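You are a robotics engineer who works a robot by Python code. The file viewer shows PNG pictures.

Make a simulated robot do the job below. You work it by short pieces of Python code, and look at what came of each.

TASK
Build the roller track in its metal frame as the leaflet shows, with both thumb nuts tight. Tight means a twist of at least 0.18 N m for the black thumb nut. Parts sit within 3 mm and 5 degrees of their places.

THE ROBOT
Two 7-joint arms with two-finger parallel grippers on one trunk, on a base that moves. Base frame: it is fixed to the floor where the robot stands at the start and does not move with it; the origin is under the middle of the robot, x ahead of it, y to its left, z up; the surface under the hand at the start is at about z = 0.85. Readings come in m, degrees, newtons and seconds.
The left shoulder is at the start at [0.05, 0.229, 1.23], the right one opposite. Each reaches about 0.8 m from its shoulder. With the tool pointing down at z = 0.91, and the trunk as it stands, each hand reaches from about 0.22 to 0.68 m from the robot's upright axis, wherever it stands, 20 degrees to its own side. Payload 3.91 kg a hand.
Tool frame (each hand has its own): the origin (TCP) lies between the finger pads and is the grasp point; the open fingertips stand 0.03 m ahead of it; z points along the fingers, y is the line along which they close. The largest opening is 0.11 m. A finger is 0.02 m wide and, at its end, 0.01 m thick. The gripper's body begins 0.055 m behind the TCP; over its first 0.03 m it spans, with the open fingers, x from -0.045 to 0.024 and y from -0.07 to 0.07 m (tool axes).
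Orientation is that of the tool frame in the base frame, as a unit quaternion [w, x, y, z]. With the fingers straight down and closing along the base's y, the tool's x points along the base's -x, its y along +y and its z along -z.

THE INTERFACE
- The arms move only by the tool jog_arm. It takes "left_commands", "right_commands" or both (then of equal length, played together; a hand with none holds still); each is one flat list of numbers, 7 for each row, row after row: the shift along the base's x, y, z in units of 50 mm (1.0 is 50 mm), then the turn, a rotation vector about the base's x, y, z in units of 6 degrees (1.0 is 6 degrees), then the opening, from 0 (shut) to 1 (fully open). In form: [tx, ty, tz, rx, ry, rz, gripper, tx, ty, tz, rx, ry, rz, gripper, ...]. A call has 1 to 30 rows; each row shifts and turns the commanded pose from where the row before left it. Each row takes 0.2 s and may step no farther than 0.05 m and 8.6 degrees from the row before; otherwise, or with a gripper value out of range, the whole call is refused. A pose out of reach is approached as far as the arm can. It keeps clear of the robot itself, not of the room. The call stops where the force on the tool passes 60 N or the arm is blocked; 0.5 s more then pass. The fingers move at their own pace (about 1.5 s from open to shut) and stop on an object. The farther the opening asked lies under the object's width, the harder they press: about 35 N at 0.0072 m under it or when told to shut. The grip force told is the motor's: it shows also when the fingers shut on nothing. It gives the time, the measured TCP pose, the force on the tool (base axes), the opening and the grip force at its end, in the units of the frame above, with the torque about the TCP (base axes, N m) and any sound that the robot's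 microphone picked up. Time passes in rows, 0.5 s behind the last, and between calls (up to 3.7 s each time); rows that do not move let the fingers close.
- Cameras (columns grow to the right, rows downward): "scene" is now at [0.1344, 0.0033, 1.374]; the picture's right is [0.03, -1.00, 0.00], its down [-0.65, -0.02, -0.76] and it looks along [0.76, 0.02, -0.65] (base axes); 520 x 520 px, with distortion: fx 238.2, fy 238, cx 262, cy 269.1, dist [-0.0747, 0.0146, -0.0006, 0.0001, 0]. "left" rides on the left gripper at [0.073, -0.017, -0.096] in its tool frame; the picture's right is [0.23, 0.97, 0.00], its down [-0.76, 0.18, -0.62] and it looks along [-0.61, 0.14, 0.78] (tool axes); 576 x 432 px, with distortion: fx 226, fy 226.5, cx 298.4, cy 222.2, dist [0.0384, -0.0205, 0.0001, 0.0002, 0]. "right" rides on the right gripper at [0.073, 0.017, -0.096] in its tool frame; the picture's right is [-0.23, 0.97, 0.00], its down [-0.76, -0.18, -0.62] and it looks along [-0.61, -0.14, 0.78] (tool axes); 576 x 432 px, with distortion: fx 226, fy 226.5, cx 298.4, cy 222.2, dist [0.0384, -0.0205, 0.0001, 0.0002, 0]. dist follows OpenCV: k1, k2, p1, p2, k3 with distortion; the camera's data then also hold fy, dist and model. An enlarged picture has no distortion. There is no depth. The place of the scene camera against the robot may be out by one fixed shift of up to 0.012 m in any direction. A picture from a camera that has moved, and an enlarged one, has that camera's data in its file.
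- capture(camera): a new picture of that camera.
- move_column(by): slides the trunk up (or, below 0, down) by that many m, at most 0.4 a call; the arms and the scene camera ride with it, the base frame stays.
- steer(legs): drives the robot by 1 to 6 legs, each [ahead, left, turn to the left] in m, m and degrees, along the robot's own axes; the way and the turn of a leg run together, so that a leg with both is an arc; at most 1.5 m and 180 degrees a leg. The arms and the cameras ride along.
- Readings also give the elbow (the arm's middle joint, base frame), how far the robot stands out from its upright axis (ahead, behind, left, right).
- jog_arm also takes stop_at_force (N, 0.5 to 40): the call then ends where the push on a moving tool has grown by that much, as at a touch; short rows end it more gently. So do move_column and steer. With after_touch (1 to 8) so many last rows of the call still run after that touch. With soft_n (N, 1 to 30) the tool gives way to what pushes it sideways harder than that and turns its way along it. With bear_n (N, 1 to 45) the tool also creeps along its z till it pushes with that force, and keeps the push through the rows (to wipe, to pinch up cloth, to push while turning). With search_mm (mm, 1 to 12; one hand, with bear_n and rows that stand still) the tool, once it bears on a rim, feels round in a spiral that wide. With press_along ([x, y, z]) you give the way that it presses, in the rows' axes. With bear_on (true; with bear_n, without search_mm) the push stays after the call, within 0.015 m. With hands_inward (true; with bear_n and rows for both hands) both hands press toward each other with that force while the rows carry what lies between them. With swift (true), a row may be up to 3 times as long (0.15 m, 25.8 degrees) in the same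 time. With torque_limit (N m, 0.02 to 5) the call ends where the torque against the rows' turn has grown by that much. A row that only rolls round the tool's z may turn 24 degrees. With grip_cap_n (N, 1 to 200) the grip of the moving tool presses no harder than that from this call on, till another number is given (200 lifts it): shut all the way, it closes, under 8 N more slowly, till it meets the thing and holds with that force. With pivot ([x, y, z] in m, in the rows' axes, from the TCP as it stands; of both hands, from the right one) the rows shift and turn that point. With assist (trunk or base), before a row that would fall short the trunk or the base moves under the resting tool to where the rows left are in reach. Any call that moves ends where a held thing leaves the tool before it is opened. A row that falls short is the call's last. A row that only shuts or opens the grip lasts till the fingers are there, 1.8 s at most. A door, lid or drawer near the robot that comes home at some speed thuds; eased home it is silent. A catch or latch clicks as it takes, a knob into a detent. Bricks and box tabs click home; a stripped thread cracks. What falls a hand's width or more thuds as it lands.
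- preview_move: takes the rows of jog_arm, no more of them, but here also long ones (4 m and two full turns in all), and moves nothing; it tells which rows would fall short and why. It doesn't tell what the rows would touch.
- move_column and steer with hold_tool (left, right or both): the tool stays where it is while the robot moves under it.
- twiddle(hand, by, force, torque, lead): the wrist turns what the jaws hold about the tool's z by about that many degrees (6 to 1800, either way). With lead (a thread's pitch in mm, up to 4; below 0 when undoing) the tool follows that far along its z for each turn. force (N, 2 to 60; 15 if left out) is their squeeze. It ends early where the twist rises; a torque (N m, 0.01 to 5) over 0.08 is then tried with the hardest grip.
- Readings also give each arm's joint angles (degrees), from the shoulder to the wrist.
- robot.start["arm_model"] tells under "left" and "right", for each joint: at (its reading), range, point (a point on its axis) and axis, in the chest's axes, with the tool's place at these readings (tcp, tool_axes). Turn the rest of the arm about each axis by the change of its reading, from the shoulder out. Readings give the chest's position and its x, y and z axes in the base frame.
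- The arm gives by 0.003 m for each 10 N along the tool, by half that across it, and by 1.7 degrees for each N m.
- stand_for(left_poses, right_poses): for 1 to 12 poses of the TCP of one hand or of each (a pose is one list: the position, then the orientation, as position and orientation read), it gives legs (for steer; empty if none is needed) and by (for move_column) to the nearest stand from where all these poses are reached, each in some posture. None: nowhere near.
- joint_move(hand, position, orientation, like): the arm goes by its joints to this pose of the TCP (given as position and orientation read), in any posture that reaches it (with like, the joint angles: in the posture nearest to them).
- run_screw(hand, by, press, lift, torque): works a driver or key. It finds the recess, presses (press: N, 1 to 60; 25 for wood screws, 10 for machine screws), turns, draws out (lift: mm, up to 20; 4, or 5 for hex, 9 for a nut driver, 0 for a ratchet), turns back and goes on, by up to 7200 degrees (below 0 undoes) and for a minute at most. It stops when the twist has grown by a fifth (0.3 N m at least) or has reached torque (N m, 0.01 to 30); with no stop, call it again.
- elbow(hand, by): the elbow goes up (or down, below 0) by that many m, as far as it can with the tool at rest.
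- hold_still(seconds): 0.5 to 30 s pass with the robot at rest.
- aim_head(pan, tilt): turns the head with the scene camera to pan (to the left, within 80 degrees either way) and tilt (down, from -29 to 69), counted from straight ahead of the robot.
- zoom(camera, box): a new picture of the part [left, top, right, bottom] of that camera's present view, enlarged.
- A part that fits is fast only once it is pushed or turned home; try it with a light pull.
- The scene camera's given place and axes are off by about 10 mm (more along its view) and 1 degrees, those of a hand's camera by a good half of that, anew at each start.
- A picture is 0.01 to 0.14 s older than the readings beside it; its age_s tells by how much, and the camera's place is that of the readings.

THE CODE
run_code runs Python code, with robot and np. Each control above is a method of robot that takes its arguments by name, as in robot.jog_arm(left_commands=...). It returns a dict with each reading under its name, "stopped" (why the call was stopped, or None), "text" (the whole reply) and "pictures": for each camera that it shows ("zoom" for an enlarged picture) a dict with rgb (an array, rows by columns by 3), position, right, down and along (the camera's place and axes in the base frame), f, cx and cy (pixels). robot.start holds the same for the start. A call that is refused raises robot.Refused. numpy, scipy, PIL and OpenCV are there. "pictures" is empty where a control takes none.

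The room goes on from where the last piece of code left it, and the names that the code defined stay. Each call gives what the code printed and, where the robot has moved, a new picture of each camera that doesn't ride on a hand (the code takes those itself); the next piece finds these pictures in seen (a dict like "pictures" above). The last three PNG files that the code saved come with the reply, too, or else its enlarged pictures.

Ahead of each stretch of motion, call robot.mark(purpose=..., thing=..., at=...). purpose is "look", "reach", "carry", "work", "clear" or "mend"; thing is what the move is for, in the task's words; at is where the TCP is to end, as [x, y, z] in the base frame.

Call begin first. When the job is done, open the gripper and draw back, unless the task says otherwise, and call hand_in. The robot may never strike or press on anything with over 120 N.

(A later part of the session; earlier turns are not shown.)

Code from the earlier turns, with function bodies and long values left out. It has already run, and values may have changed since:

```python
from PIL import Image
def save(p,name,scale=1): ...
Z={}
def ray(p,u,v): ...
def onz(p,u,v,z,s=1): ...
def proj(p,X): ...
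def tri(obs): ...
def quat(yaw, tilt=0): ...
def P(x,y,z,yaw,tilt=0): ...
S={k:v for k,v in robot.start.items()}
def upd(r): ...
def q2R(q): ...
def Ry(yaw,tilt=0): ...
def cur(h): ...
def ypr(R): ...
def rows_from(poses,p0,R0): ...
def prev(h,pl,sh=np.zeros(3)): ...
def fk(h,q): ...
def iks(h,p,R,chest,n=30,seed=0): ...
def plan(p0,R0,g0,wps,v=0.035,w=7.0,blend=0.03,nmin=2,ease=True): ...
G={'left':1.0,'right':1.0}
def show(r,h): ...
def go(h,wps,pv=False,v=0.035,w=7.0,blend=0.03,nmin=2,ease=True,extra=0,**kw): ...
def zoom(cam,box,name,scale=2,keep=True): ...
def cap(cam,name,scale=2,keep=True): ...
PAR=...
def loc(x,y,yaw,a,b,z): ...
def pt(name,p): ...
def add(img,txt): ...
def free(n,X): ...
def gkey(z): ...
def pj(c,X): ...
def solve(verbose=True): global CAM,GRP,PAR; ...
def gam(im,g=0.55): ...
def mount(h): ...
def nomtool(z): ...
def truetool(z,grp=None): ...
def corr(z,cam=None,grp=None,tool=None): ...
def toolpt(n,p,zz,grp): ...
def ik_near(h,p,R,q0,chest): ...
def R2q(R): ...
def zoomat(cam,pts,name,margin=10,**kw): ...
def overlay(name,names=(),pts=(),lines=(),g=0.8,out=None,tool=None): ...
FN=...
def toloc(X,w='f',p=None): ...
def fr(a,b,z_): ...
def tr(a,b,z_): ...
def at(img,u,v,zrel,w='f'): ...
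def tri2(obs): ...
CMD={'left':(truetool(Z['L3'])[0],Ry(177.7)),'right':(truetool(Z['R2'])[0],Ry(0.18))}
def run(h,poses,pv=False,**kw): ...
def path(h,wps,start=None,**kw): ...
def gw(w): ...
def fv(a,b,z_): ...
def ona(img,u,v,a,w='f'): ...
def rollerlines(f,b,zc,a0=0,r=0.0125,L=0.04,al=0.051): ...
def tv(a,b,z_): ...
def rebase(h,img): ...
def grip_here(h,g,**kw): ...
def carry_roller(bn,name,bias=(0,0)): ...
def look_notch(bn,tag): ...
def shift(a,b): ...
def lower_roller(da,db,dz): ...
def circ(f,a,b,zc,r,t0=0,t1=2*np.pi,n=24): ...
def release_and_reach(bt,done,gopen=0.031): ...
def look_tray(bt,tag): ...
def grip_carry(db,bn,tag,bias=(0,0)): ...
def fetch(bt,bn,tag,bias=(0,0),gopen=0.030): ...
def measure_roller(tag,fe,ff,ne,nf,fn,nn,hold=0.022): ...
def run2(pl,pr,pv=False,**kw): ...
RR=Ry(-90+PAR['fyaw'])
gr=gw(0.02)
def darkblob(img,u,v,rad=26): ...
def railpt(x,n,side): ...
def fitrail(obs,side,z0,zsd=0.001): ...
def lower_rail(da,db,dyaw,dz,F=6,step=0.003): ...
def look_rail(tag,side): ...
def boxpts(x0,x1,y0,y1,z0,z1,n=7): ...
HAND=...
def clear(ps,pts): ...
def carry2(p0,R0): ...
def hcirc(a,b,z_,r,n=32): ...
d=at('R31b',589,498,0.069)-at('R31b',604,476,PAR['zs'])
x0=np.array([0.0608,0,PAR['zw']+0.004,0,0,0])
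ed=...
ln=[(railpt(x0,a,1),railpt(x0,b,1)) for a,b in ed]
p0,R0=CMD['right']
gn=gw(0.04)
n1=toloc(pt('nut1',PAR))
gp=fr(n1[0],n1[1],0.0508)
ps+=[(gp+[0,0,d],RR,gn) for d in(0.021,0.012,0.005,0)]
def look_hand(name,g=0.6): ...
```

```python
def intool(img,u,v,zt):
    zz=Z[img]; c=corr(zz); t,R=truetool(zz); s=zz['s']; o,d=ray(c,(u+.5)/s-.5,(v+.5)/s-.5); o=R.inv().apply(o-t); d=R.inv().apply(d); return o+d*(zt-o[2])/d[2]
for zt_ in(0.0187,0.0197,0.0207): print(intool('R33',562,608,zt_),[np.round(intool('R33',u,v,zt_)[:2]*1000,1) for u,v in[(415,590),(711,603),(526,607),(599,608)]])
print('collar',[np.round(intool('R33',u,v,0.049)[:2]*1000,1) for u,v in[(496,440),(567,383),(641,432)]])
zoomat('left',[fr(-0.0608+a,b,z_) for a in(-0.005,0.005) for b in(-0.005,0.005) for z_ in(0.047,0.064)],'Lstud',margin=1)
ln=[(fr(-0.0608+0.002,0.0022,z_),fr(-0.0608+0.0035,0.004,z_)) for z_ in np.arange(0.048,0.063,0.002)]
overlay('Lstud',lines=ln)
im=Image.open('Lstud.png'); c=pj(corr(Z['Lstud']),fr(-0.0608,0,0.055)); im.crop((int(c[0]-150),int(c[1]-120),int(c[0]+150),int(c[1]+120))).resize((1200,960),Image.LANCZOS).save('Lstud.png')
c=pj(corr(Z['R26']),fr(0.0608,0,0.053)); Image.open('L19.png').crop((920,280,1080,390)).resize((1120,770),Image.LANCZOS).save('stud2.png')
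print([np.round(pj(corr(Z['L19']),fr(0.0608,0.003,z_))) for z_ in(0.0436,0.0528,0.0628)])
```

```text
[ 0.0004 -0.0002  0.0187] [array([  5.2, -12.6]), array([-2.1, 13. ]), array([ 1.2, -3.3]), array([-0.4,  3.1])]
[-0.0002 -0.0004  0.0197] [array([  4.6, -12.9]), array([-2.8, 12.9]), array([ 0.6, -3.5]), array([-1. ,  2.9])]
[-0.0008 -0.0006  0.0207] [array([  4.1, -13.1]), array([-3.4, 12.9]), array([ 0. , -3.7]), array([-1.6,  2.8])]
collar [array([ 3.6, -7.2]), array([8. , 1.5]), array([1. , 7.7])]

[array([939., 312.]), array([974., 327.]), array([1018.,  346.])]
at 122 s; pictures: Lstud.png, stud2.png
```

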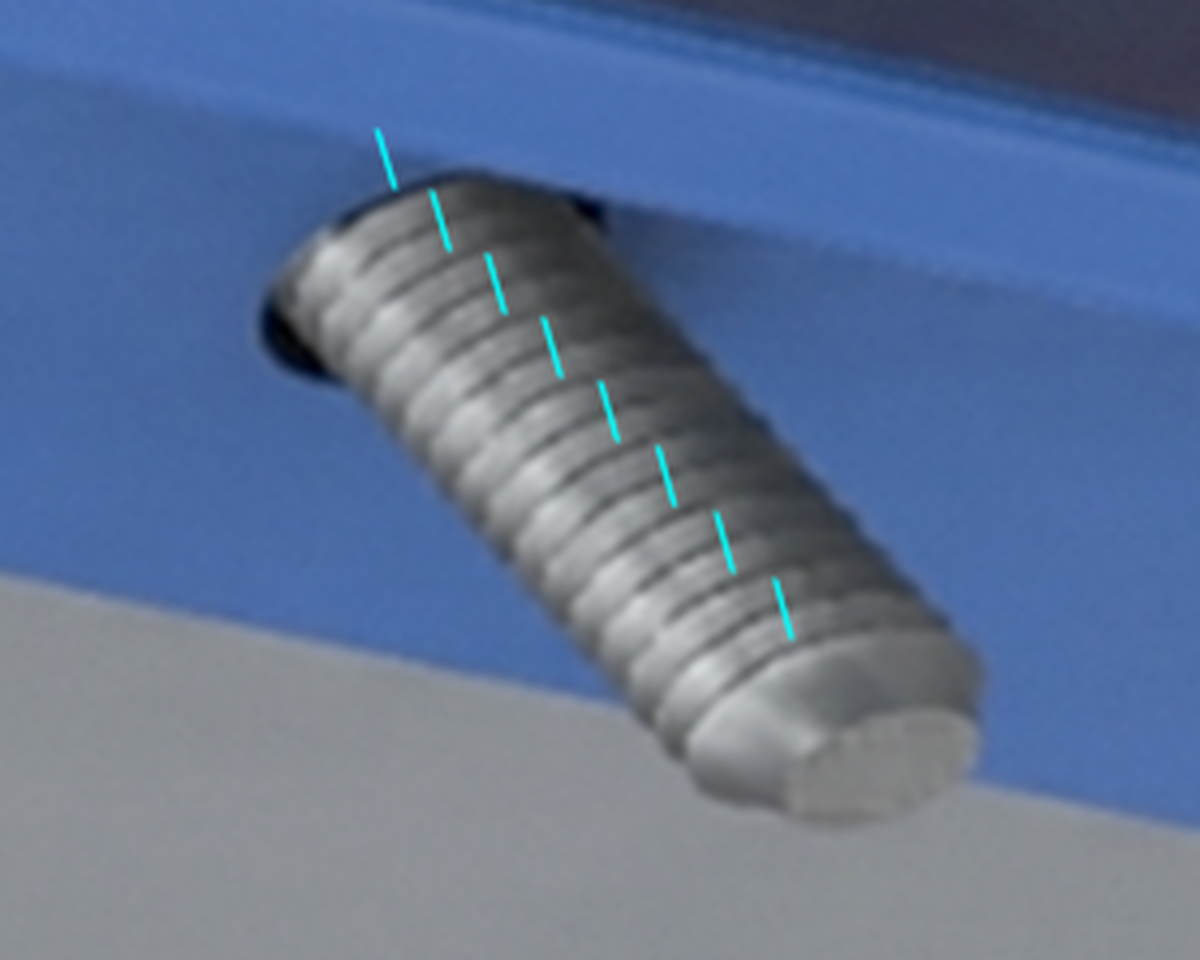

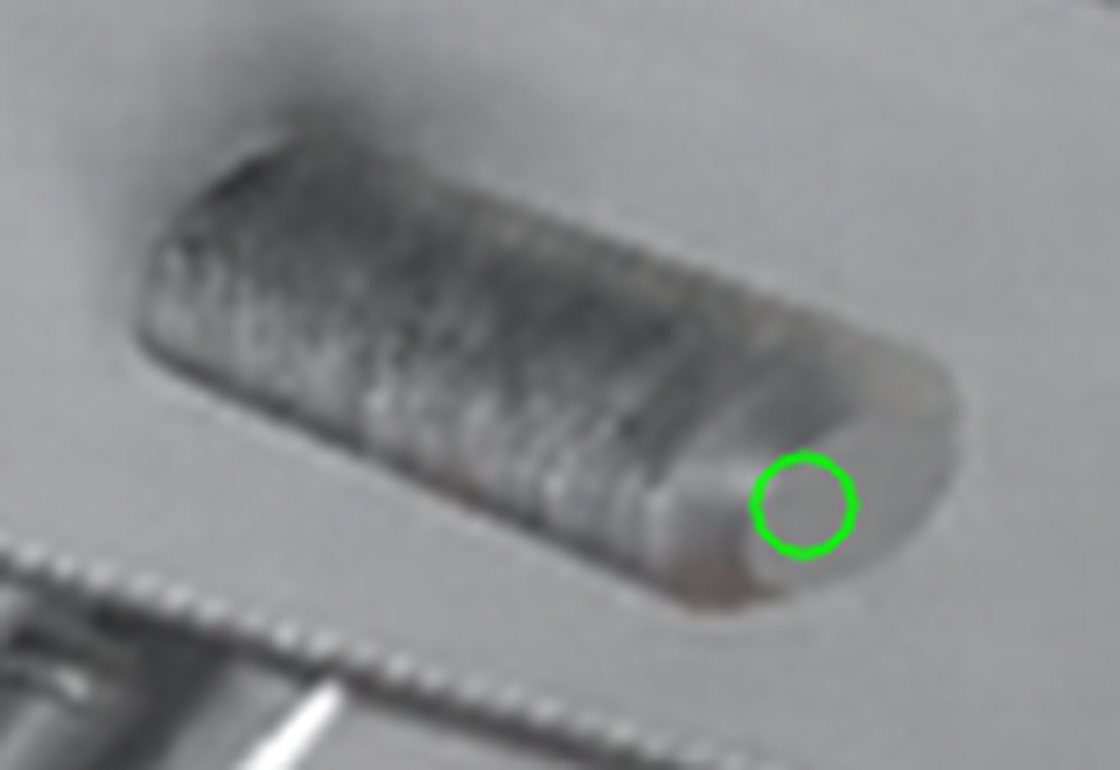

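```python
CMD['right']=(truetool(Z['R33'])[0],RR)
r=grip_here('right',0); assert not r['stopped'] and 0.022<S['right_gripper_width']<0.029
def carry_nut(side,hold,mid=None):
    p0,R0=CMD['right']; hv=fr(side*0.0608,0,PAR['zs']+hold+0.005)
    ps=path('right',[(p0+[0,0,0.02],R0,0)],v=0.012,ease=False)
    ps+=path('right',[(p0+[0,0,0.10],R0,0)]+(mid or [])+[(hv+[0,0,0.04],RR,0),(hv+[0,0,0.018],RR,0)],start=ps[-1],v=0.038,blend=0.02)
    ps+=[(hv+[0,0,d],RR,0) for d in(0.012,0.007,0.003,0)]
    print(len(ps),clear(ps,HAND),min(toloc(p)[2]-hold for p,_,_ in ps if -0.17<toloc(p)[1]<-0.08))
    robot.mark(purpose="carry",thing="thumb nut",at=[float(v) for v in hv-[0,0,0.007]])
    return run('right',ps)
def look_nut(tag,side):
    a0=side*0.0608
    zoom('right',[160,30,480,270] if side<0 else [100,30,420,270],'R'+tag); overlay('R'+tag,FN,g=0.65)
    zoomat('left',[fr(a0+a,b,z_) for a in(-0.02,0.02) for b in(-0.02,0.02) for z_ in(0.045,0.10)],'L'+tag,margin=1); overlay('L'+tag,FN,g=0.6)
    zoomat('scene',[fr(a0+a,b,z_) for a in(-0.02,0.02) for b in(-0.02,0.02) for z_ in(0.045,0.10)],'S'+tag,margin=1); overlay('S'+tag,FN,g=0.6)
    print('tool',toloc(nomtool(Z['R'+tag])[0]))
r=carry_nut(-1,0.049); look_nut('34',-1)
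```

```text
right t 123.2 p [ 0.5568 -0.2508  0.8987] ypr [-92.43   0.     0.16] F [-0.2, 0.9, 1.2] T [-0.01, 0.01, -0.02] w 0.0239 gf 34.8 q [65.5, 51.0, -92.1, 123.2, -114.9, 81.1, -12.8] stopped None
   > right joints allow a turn about the tool's z of: [210.0, -160.0]
   meas-cmd mm [-0.   0.1 -0.5] deg [-0.   -0.16 -0.1 ] chest z 1.2321
18 (np.float64(0.15440683883629683), 0) 0.1031354476580038
right t 127.3 p [0.5373 0.019  0.9658] ypr [-92.43   0.     0.16] F [0.0, 0.2, -1.0] T [0.01, -0.02, 0.01] w 0.0239 gf 34.7 q [74.4, -0.6, -90.3, 98.8, -105.6, 92.3, 11.8] stopped None
   > right joints allow a turn about the tool's z of: [170.0, -180.0]
   meas-cmd mm [-0.1 -2.  -1.3] deg [-0.   -0.16 -0.1 ] chest z 1.2328
base.NR 556 819; base.FR 951 756; wo.NR 557 868; wo.FR 1007 801; ws.NR 612 860; ws.FR 944 810; wi.NR 643 855; wi.FR 909 815; pin.NR 578 835; pin.FR 995 771; scr.NR 614 800; scr.FR 889 756; stud.N 484 503; stud.F 1109 367; notch.N2 482 12; notch.N3 531 270; notch.N4 568 461; notch.N5 596 607; notch.N6 618 722; notch.F3 967 158; notch.F4 945 377; notch.F5 928 542; notch.F6 915 671; 
base.NR 1137 286; stud.N 435 347; notch.N4 458 42; notch.N5 802 122; notch.N6 1129 197; 
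stud.N 552 529; notch.N2 160 440; notch.N3 393 460; notch.N4 629 481; notch.N5 869 502; notch.F2 302 4; notch.F3 507 19; notch.F4 714 34; notch.F5 924 50; 
tool [-0.061  -0.001   0.1154]
at 127 s; pictures: scene, R34.png, L34.png, S34.png
```

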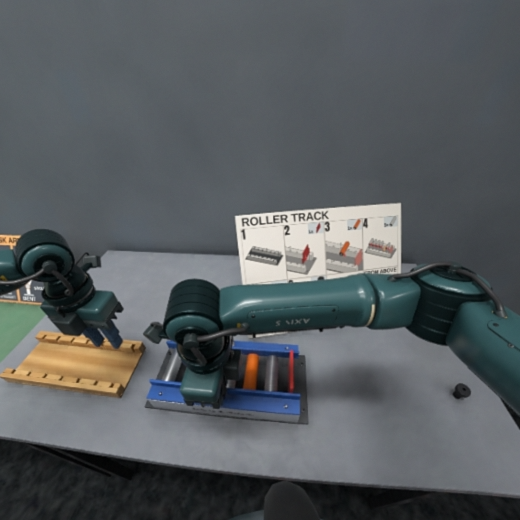

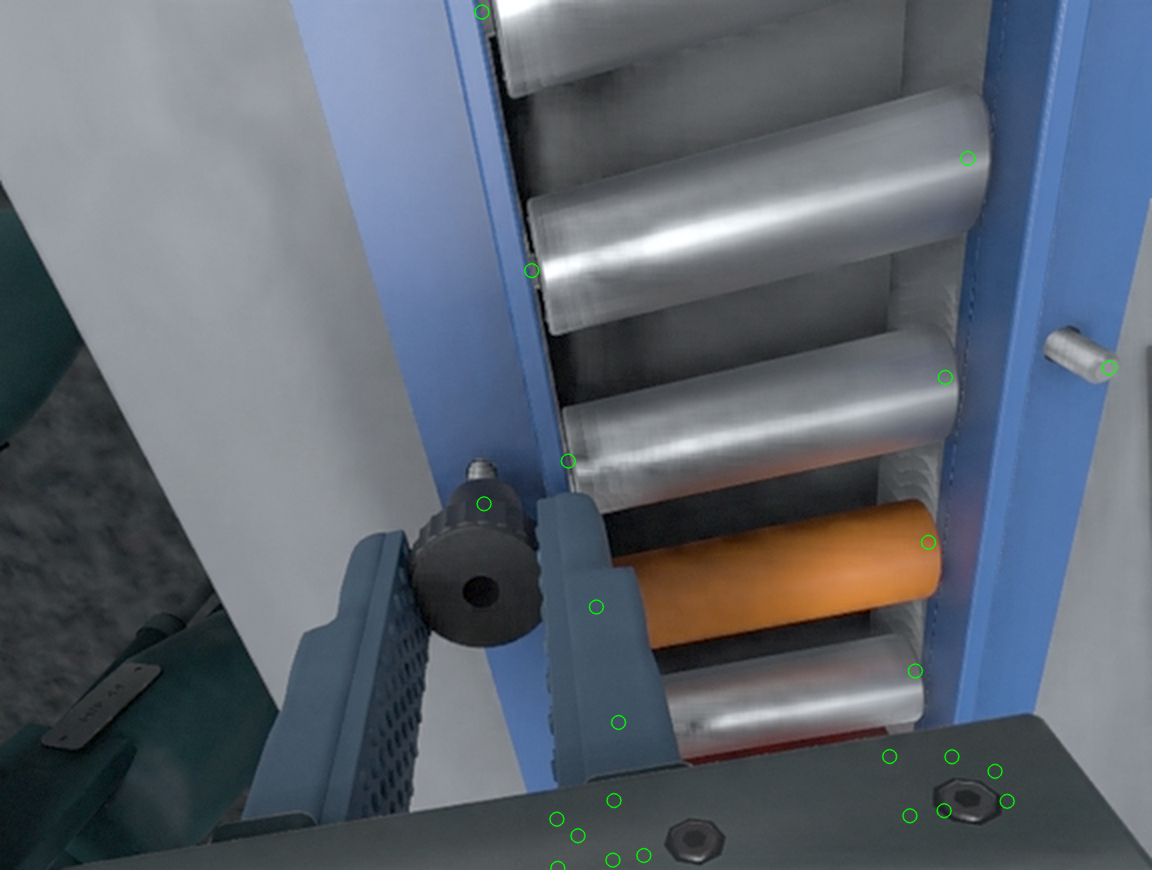

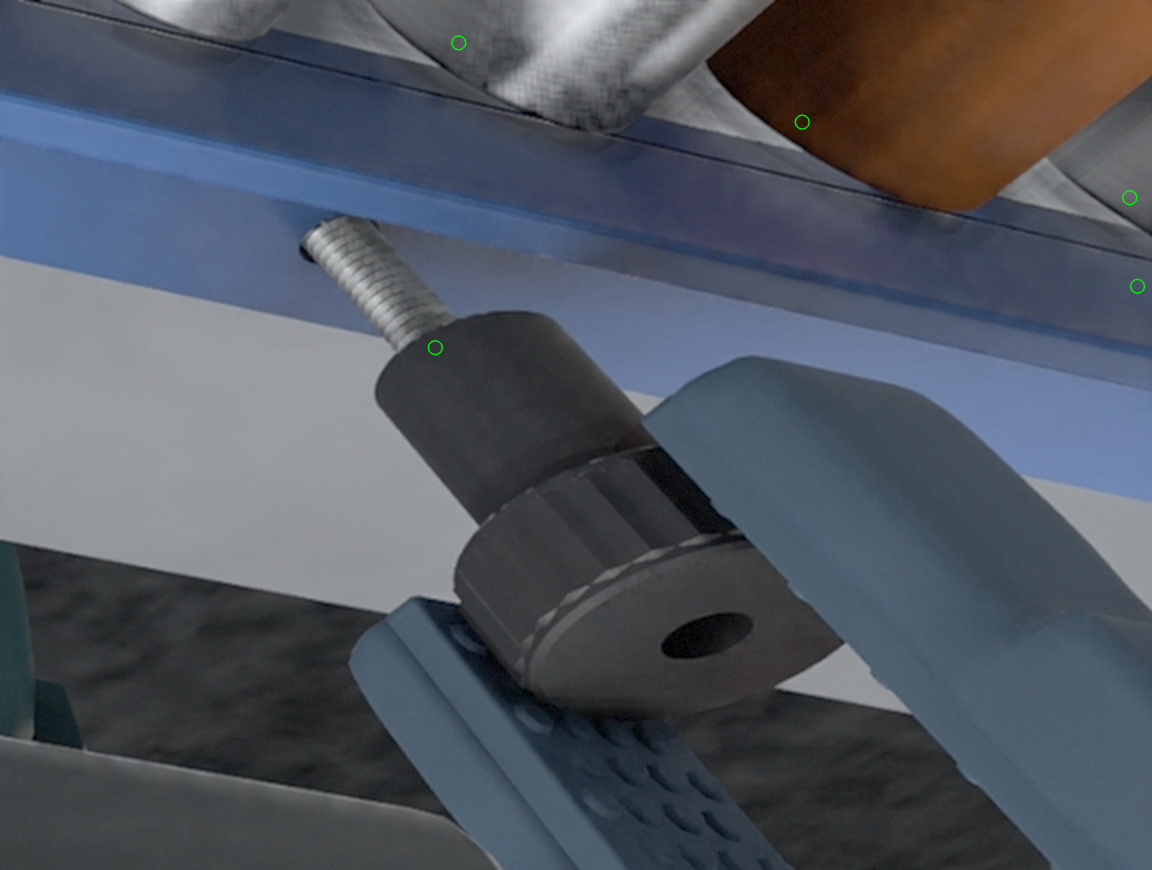

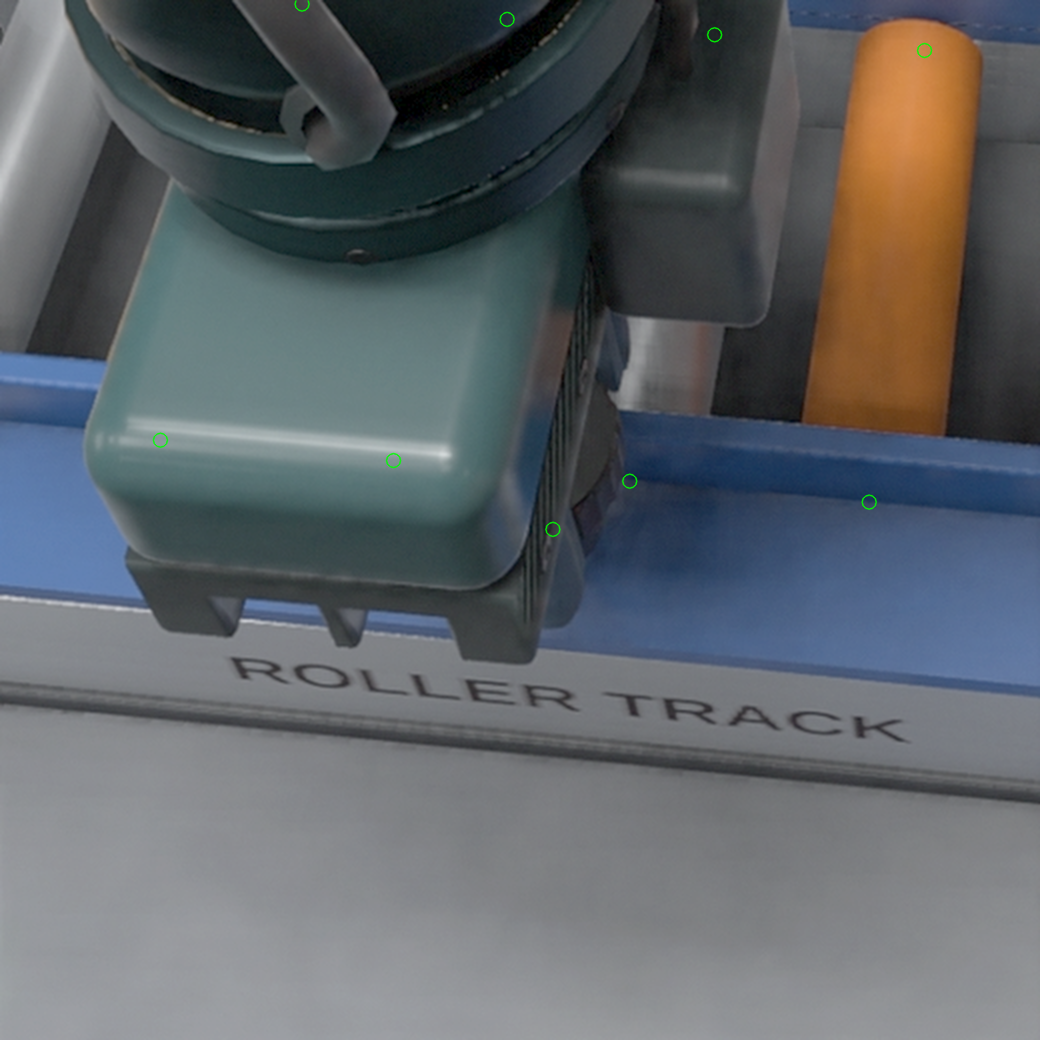

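```python
zoomat('right',[fr(-0.0608+a,b,z_) for a in(-0.016,0.016) for b in(-0.016,0.016) for z_ in(0.045,0.10)],'R34b',margin=1)
zoomat('left',[fr(a,b,0.045) for a in(-0.075,0.075) for b in(-0.05,0.15)],'L34b',margin=3)
add('R34','stud.F 1107 369'); solve(False)
t=toloc(truetool(Z['R34'])[0]); print(t)
def nutlines(a,b,zb): return hcirc(a,b,zb,0.008)+hcirc(a,b,zb+0.0293,0.0033)
ln=hcirc(-0.0608,0,0.0476,0.003)+nutlines(t[0],t[1],t[2]-0.049)
overlay('R34b',lines=ln,g=0.6); overlay('L34',lines=ln,g=0.6,out='o1'); overlay('L34b',FN)
```

```text
[-0.0607 -0.0008  0.1154]


base.NL 220 593; base.NR 1062 782; base.FL 468 39; wo.NL 309 684; wo.NR 1126 857; wo.FL 641 103; ws.NL 339 633; ws.FL 578 213; wi.NL 357 602; wi.FL 547 268; pin.NL 417 694; pin.NR 1123 845; pin.FL 743 213; scr.NL 277 542; scr.NR 1113 739; scr.FL 452 173; stud.N 819 803; notch.N1 434 607; notch.N2 572 639; notch.N3 703 669; notch.N4 827 698; notch.N5 946 725; notch.N6 1059 751; notch.F1 638 290; notch.F2 806 340; notch.F3 963 388; notch.F4 1111 432;
at 127 s; pictures: R34b.png, o1.png, L34b.png
```

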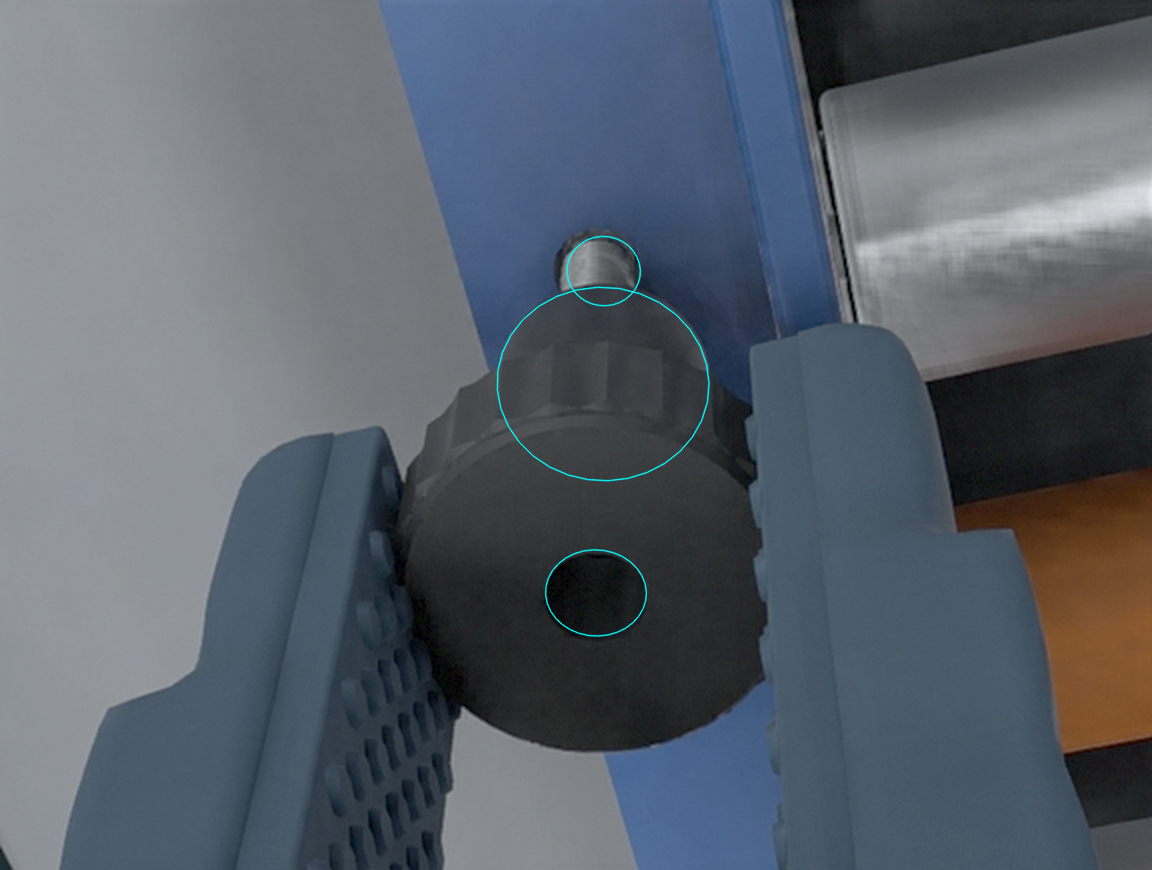

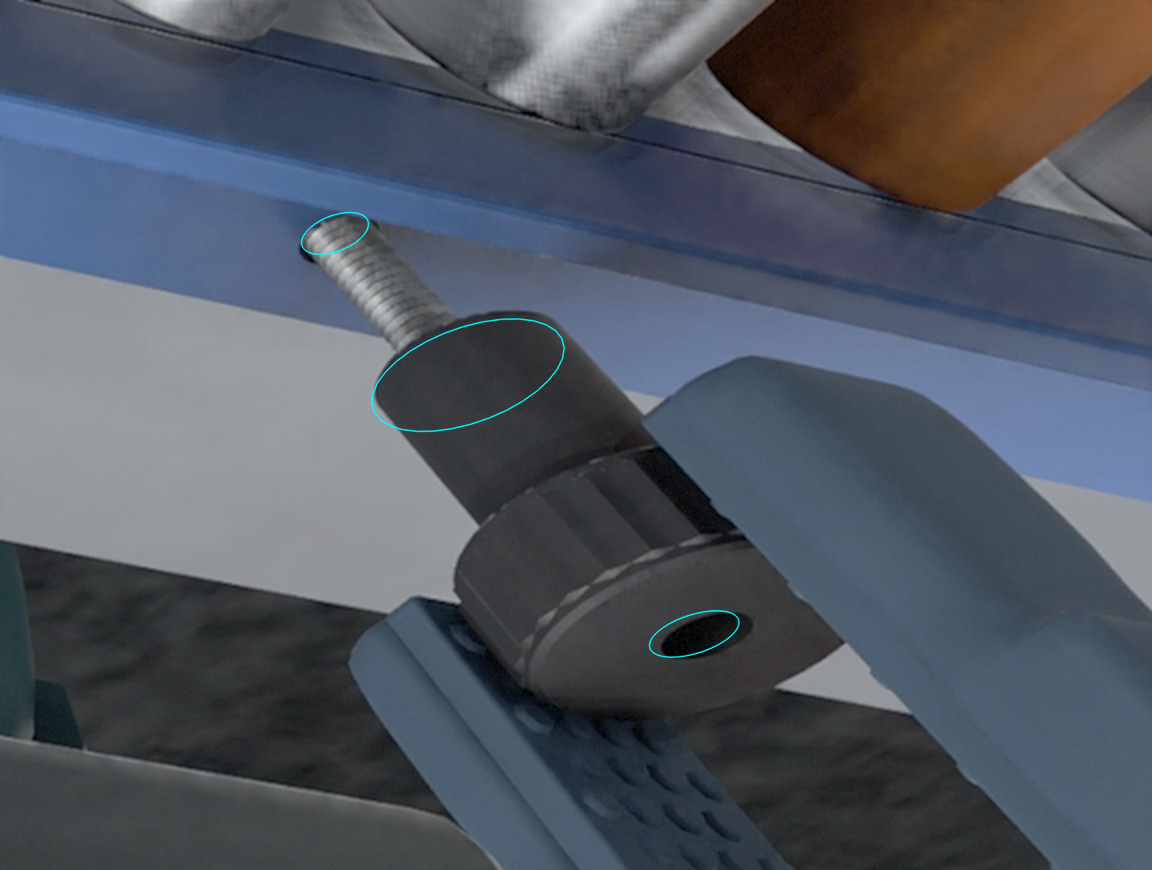

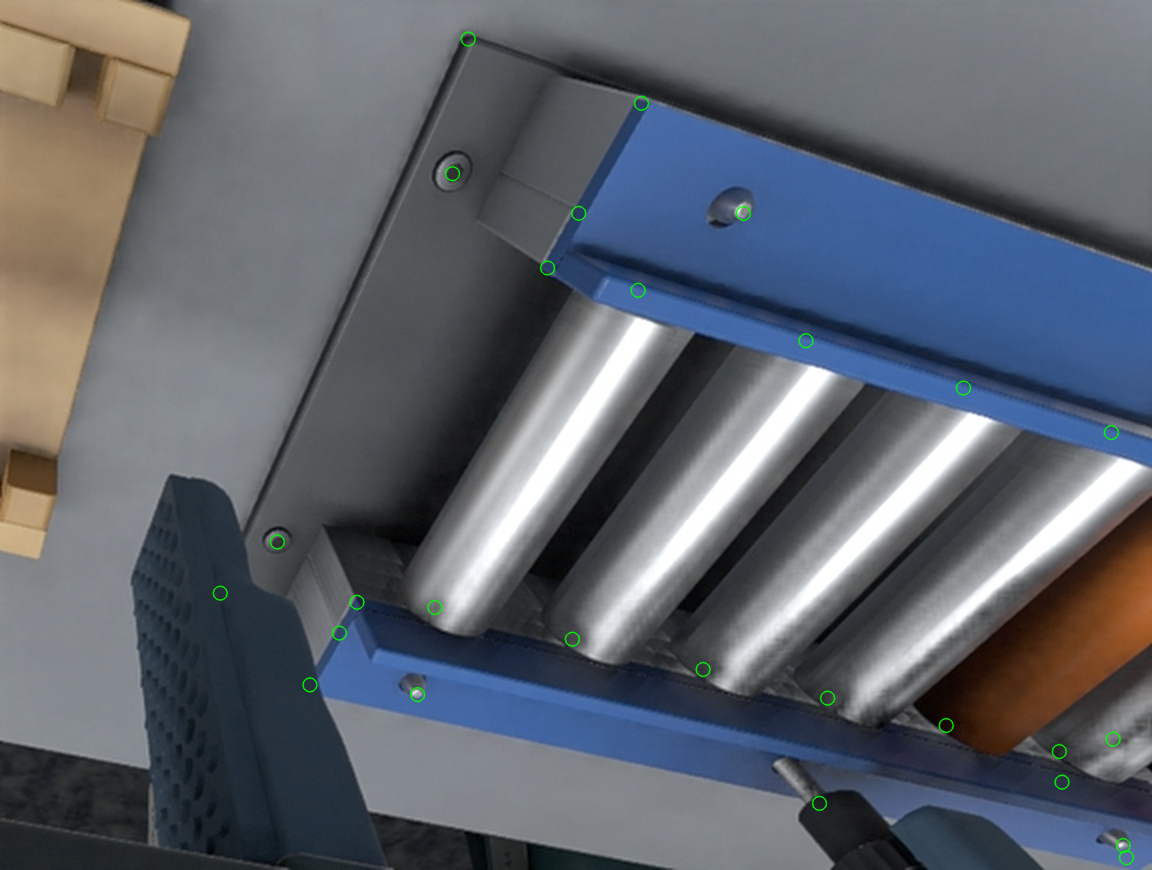

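```python
p0,R0=CMD['right']
ps=[(p0+fv(-0.0004,0.0008,-d),R0,0) for d in(0.001,0.003,0.005,0.007,0.009,0.011,0.013,0.015,0.017,0.019)]
r=run('right',ps,stop_at_force=6); print(toloc(cur('right')[0]))
def look_nut2(tag,side,hold):
    a0=side*0.0608
    zoomat('right',[fr(a0+a,b,z_) for a in(-0.016,0.016) for b in(-0.016,0.016) for z_ in(0.045,0.10)],'R'+tag,margin=1)
    zoomat('left',[fr(a0+a,b,z_) for a in(-0.02,0.02) for b in(-0.02,0.02) for z_ in(0.045,0.10)],'L'+tag,margin=1)
    t=toloc(truetool(Z['R'+tag])[0]); print('tool',t,'nut bottom',t[2]-hold)
    ln=hcirc(a0,0,0.0476,0.003)+nutlines(a0,0,t[2]-hold)
    overlay('R'+tag,lines=ln,g=0.6); overlay('L'+tag,lines=ln,g=0.6)
look_nut2('35',-1,0.049)
```

```text
right t 129.8 p [0.5369 0.0207 0.9536] ypr [-92.27  -0.08  -0.08] F [-1.0, -0.3, 1.6] T [0.03, 0.0, -0.01] w 0.0231 gf 34.9 q [73.4, -0.7, -91.5, 98.0, -106.6, 91.0, 11.3] stopped stopped in row 10 (right hand): the force on the tool changed by as much as was asked; the commanded pose now lies on the row's line, as far along as the tool got
   > right joints allow a turn about the tool's z of: [170.0, -180.0]
   > stopped in row 10 (right hand): the force on the tool changed by as much as was asked; the commanded pose now lies on the row's line, as far along as the tool got
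   meas-cmd mm [-0.1 -1.1  5.5] deg [-0.08  0.08  0.06] chest z 1.2328
[-0.0613 -0.0003  0.1034]
tool [-0.0612  0.0001  0.1031] nut bottom 0.05406698100199685
at 130 s; pictures: scene, R35.png, L35.png
```

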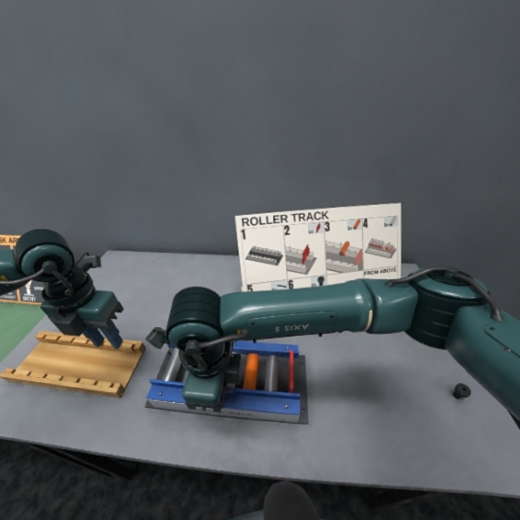

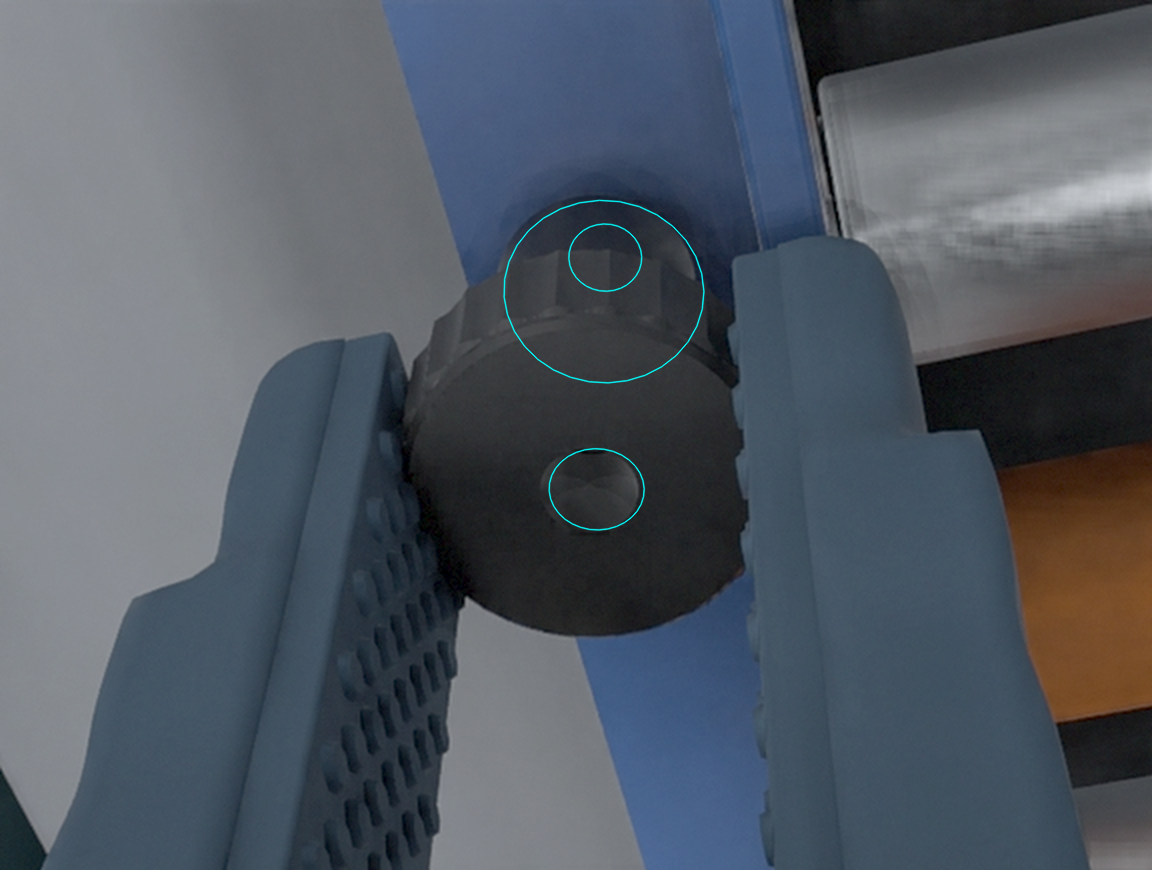

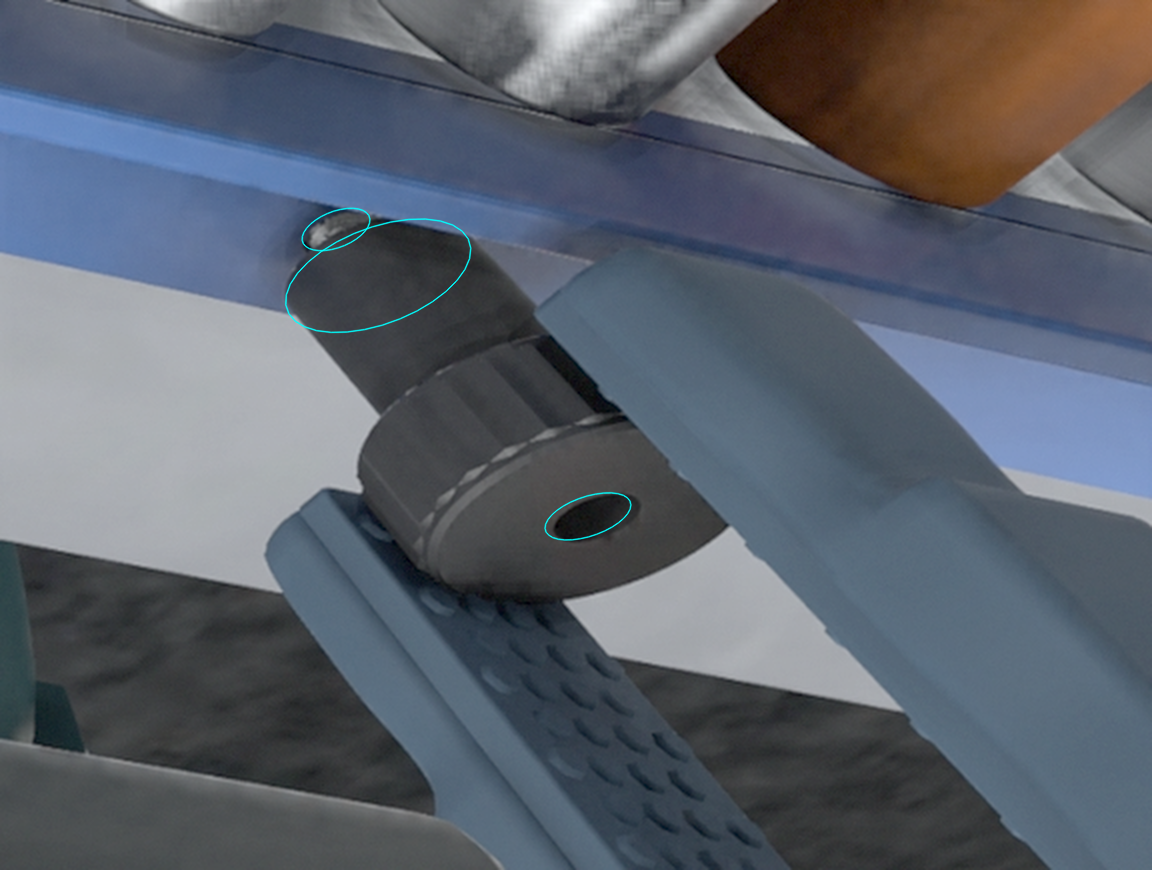

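```python
robot.mark(purpose="work",thing="near thumb nut",at=[float(v) for v in fr(-0.0608,0,0.0966)])
r=upd(robot.twiddle(hand='right',by=1080,force=15,torque=0.27,lead=1.0)); show(r,'right'); print({k:v for k,v in r.items() if not k.startswith(('left','right','text','pictures','chest','trunk','stands','head','robot'))})
look_nut2('36',-1,0.049)
```

```text
right t 188.7 p [0.5366 0.0214 0.9503] ypr [117.42  -0.33   0.34] F [0.2, 0.0, -0.1] T [-0.01, -0.01, 0.0] w 0.0376 gf 0.0 q [68.4, -0.7, -87.5, 97.6, -110.8, 95.1, 159.6] stopped None
   > fingers rolled: 1050.0
   > strokes: 7
{'stopped': None, 'time_s': 188.7, 'fingers rolled': 1050.0, 'strokes': 7}
tool [-0.0612  0.0008  0.1   ] nut bottom 0.050991086715840225
at 189 s; pictures: scene, R36.png, L36.png
```

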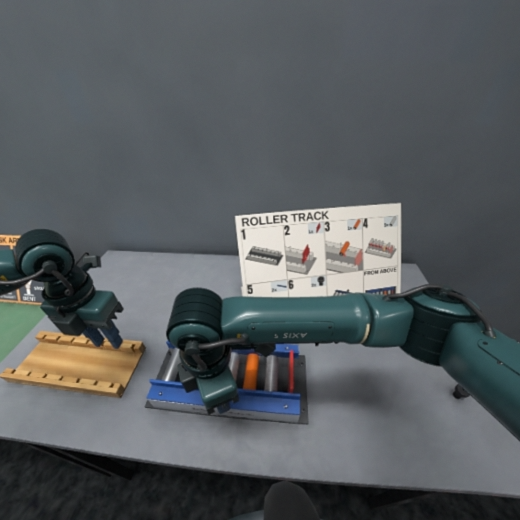

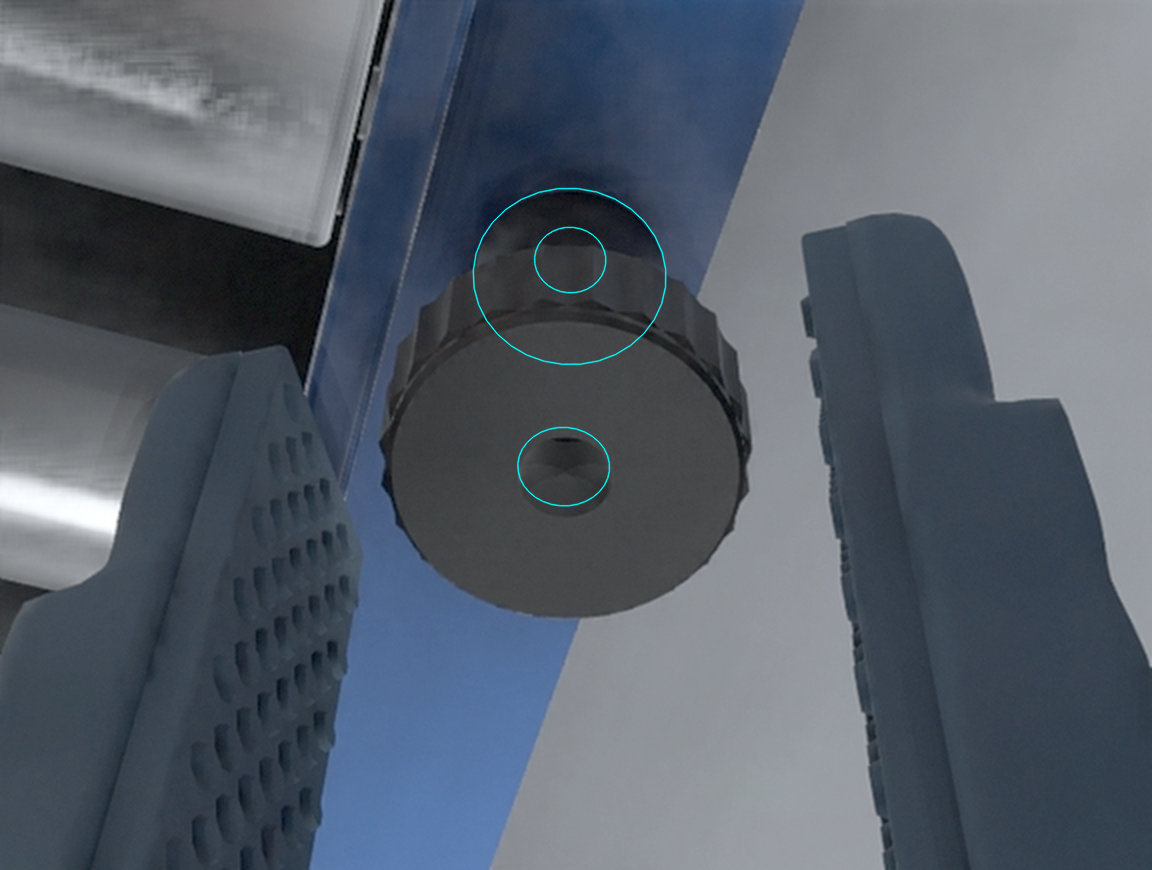

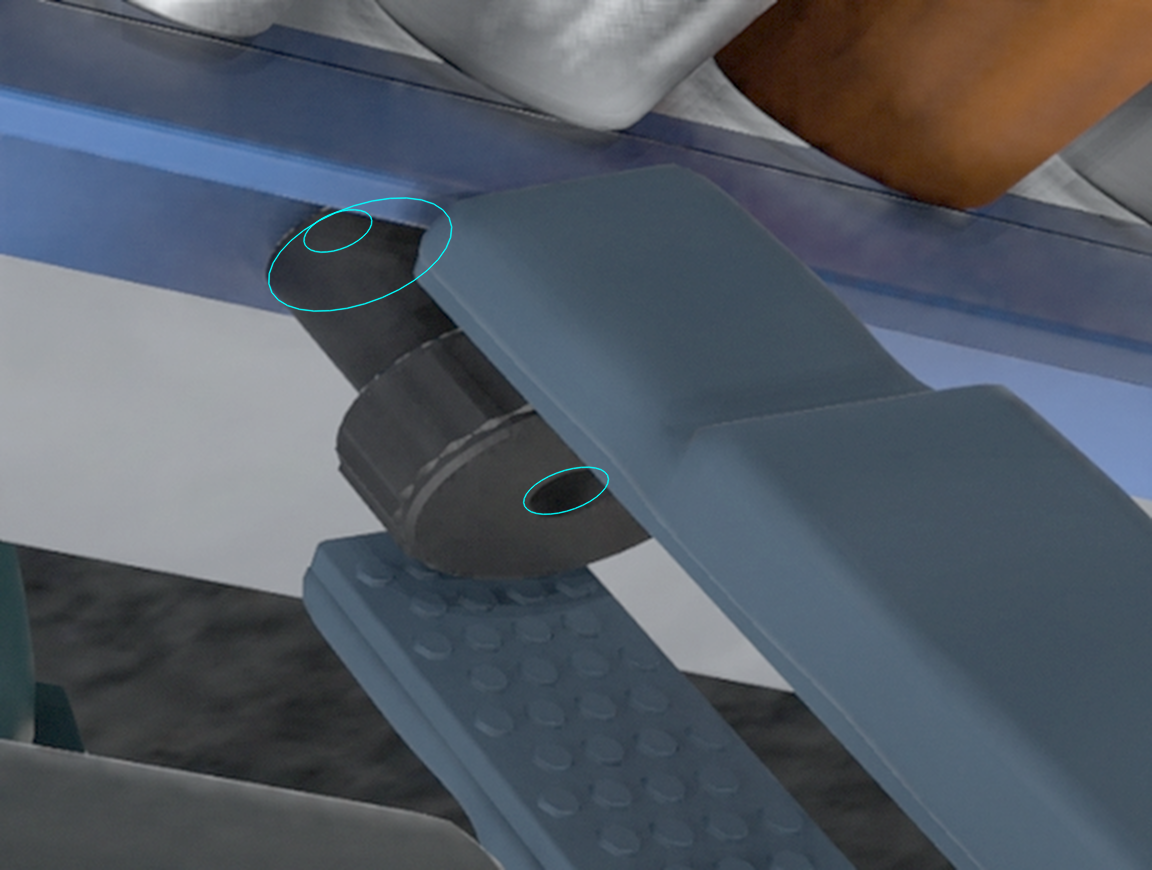

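```python
def roll_open(deg):
    # turn the open hand about the vertical, no shift
    n=int(np.ceil(abs(deg)/22)); g=S['right_gripper_width']/0.11; _,R=cur('right'); ax=R.apply([0,0,1]); rows=[]
    for i in range(n): rows+=[0,0,0]+[float(v) for v in ax*deg/n/6]+[float(g)]
    r=upd(robot.jog_arm(right_commands=rows)); G['right']=g; show(r,'right'); return r
r=roll_open(-150); print(toloc(cur('right')[0]))
e=toloc(cur('right')[0]); assert not r['stopped'] and np.hypot(e[0]+0.0608,e[1])<0.003
r=upd(robot.twiddle(hand='right',by=1800,force=15,torque=0.27,lead=1.0)); show(r,'right'); print({k:v for k,v in r.items() if not k.startswith(('left','right','text','pictures','chest','trunk','stands','head','robot'))})
look_nut2('37',-1,0.049)
```

```text
right t 190.6 p [0.5367 0.0218 0.9504] ypr [-92.59   0.39  -0.58] F [-0.4, -0.2, 0.6] T [0.01, -0.02, 0.0] w 0.0376 gf 0.0 q [79.7, -1.2, -97.6, 97.5, -100.6, 83.7, 12.6] stopped None
   > right joints allow a turn about the tool's z of: [170.0, -180.0]
[-0.0615  0.0008  0.1002]
right t 231.1 p [0.5364 0.0209 0.9487] ypr [-112.75    0.13   -0.19] F [0.4, -0.1, -0.3] T [-0.01, -0.01, -0.01] w 0.0391 gf 0.1 q [79.4, -1.1, -97.6, 97.7, -101.3, 83.9, 32.9] stopped the twist at the wrist rose to the torque asked for
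   > fingers rolled: 409.0
   > strokes: 6
   > stopped: the twist at the wrist rose to the torque asked for
{'stopped': 'the twist at the wrist rose to the torque asked for', 'time_s': 231.1, 'fingers rolled': 409.0, 'strokes': 6}
tool [-0.0613  0.0003  0.0987] nut bottom 0.04970962535285299
at 231 s; pictures: scene, R37.png, L37.png
```

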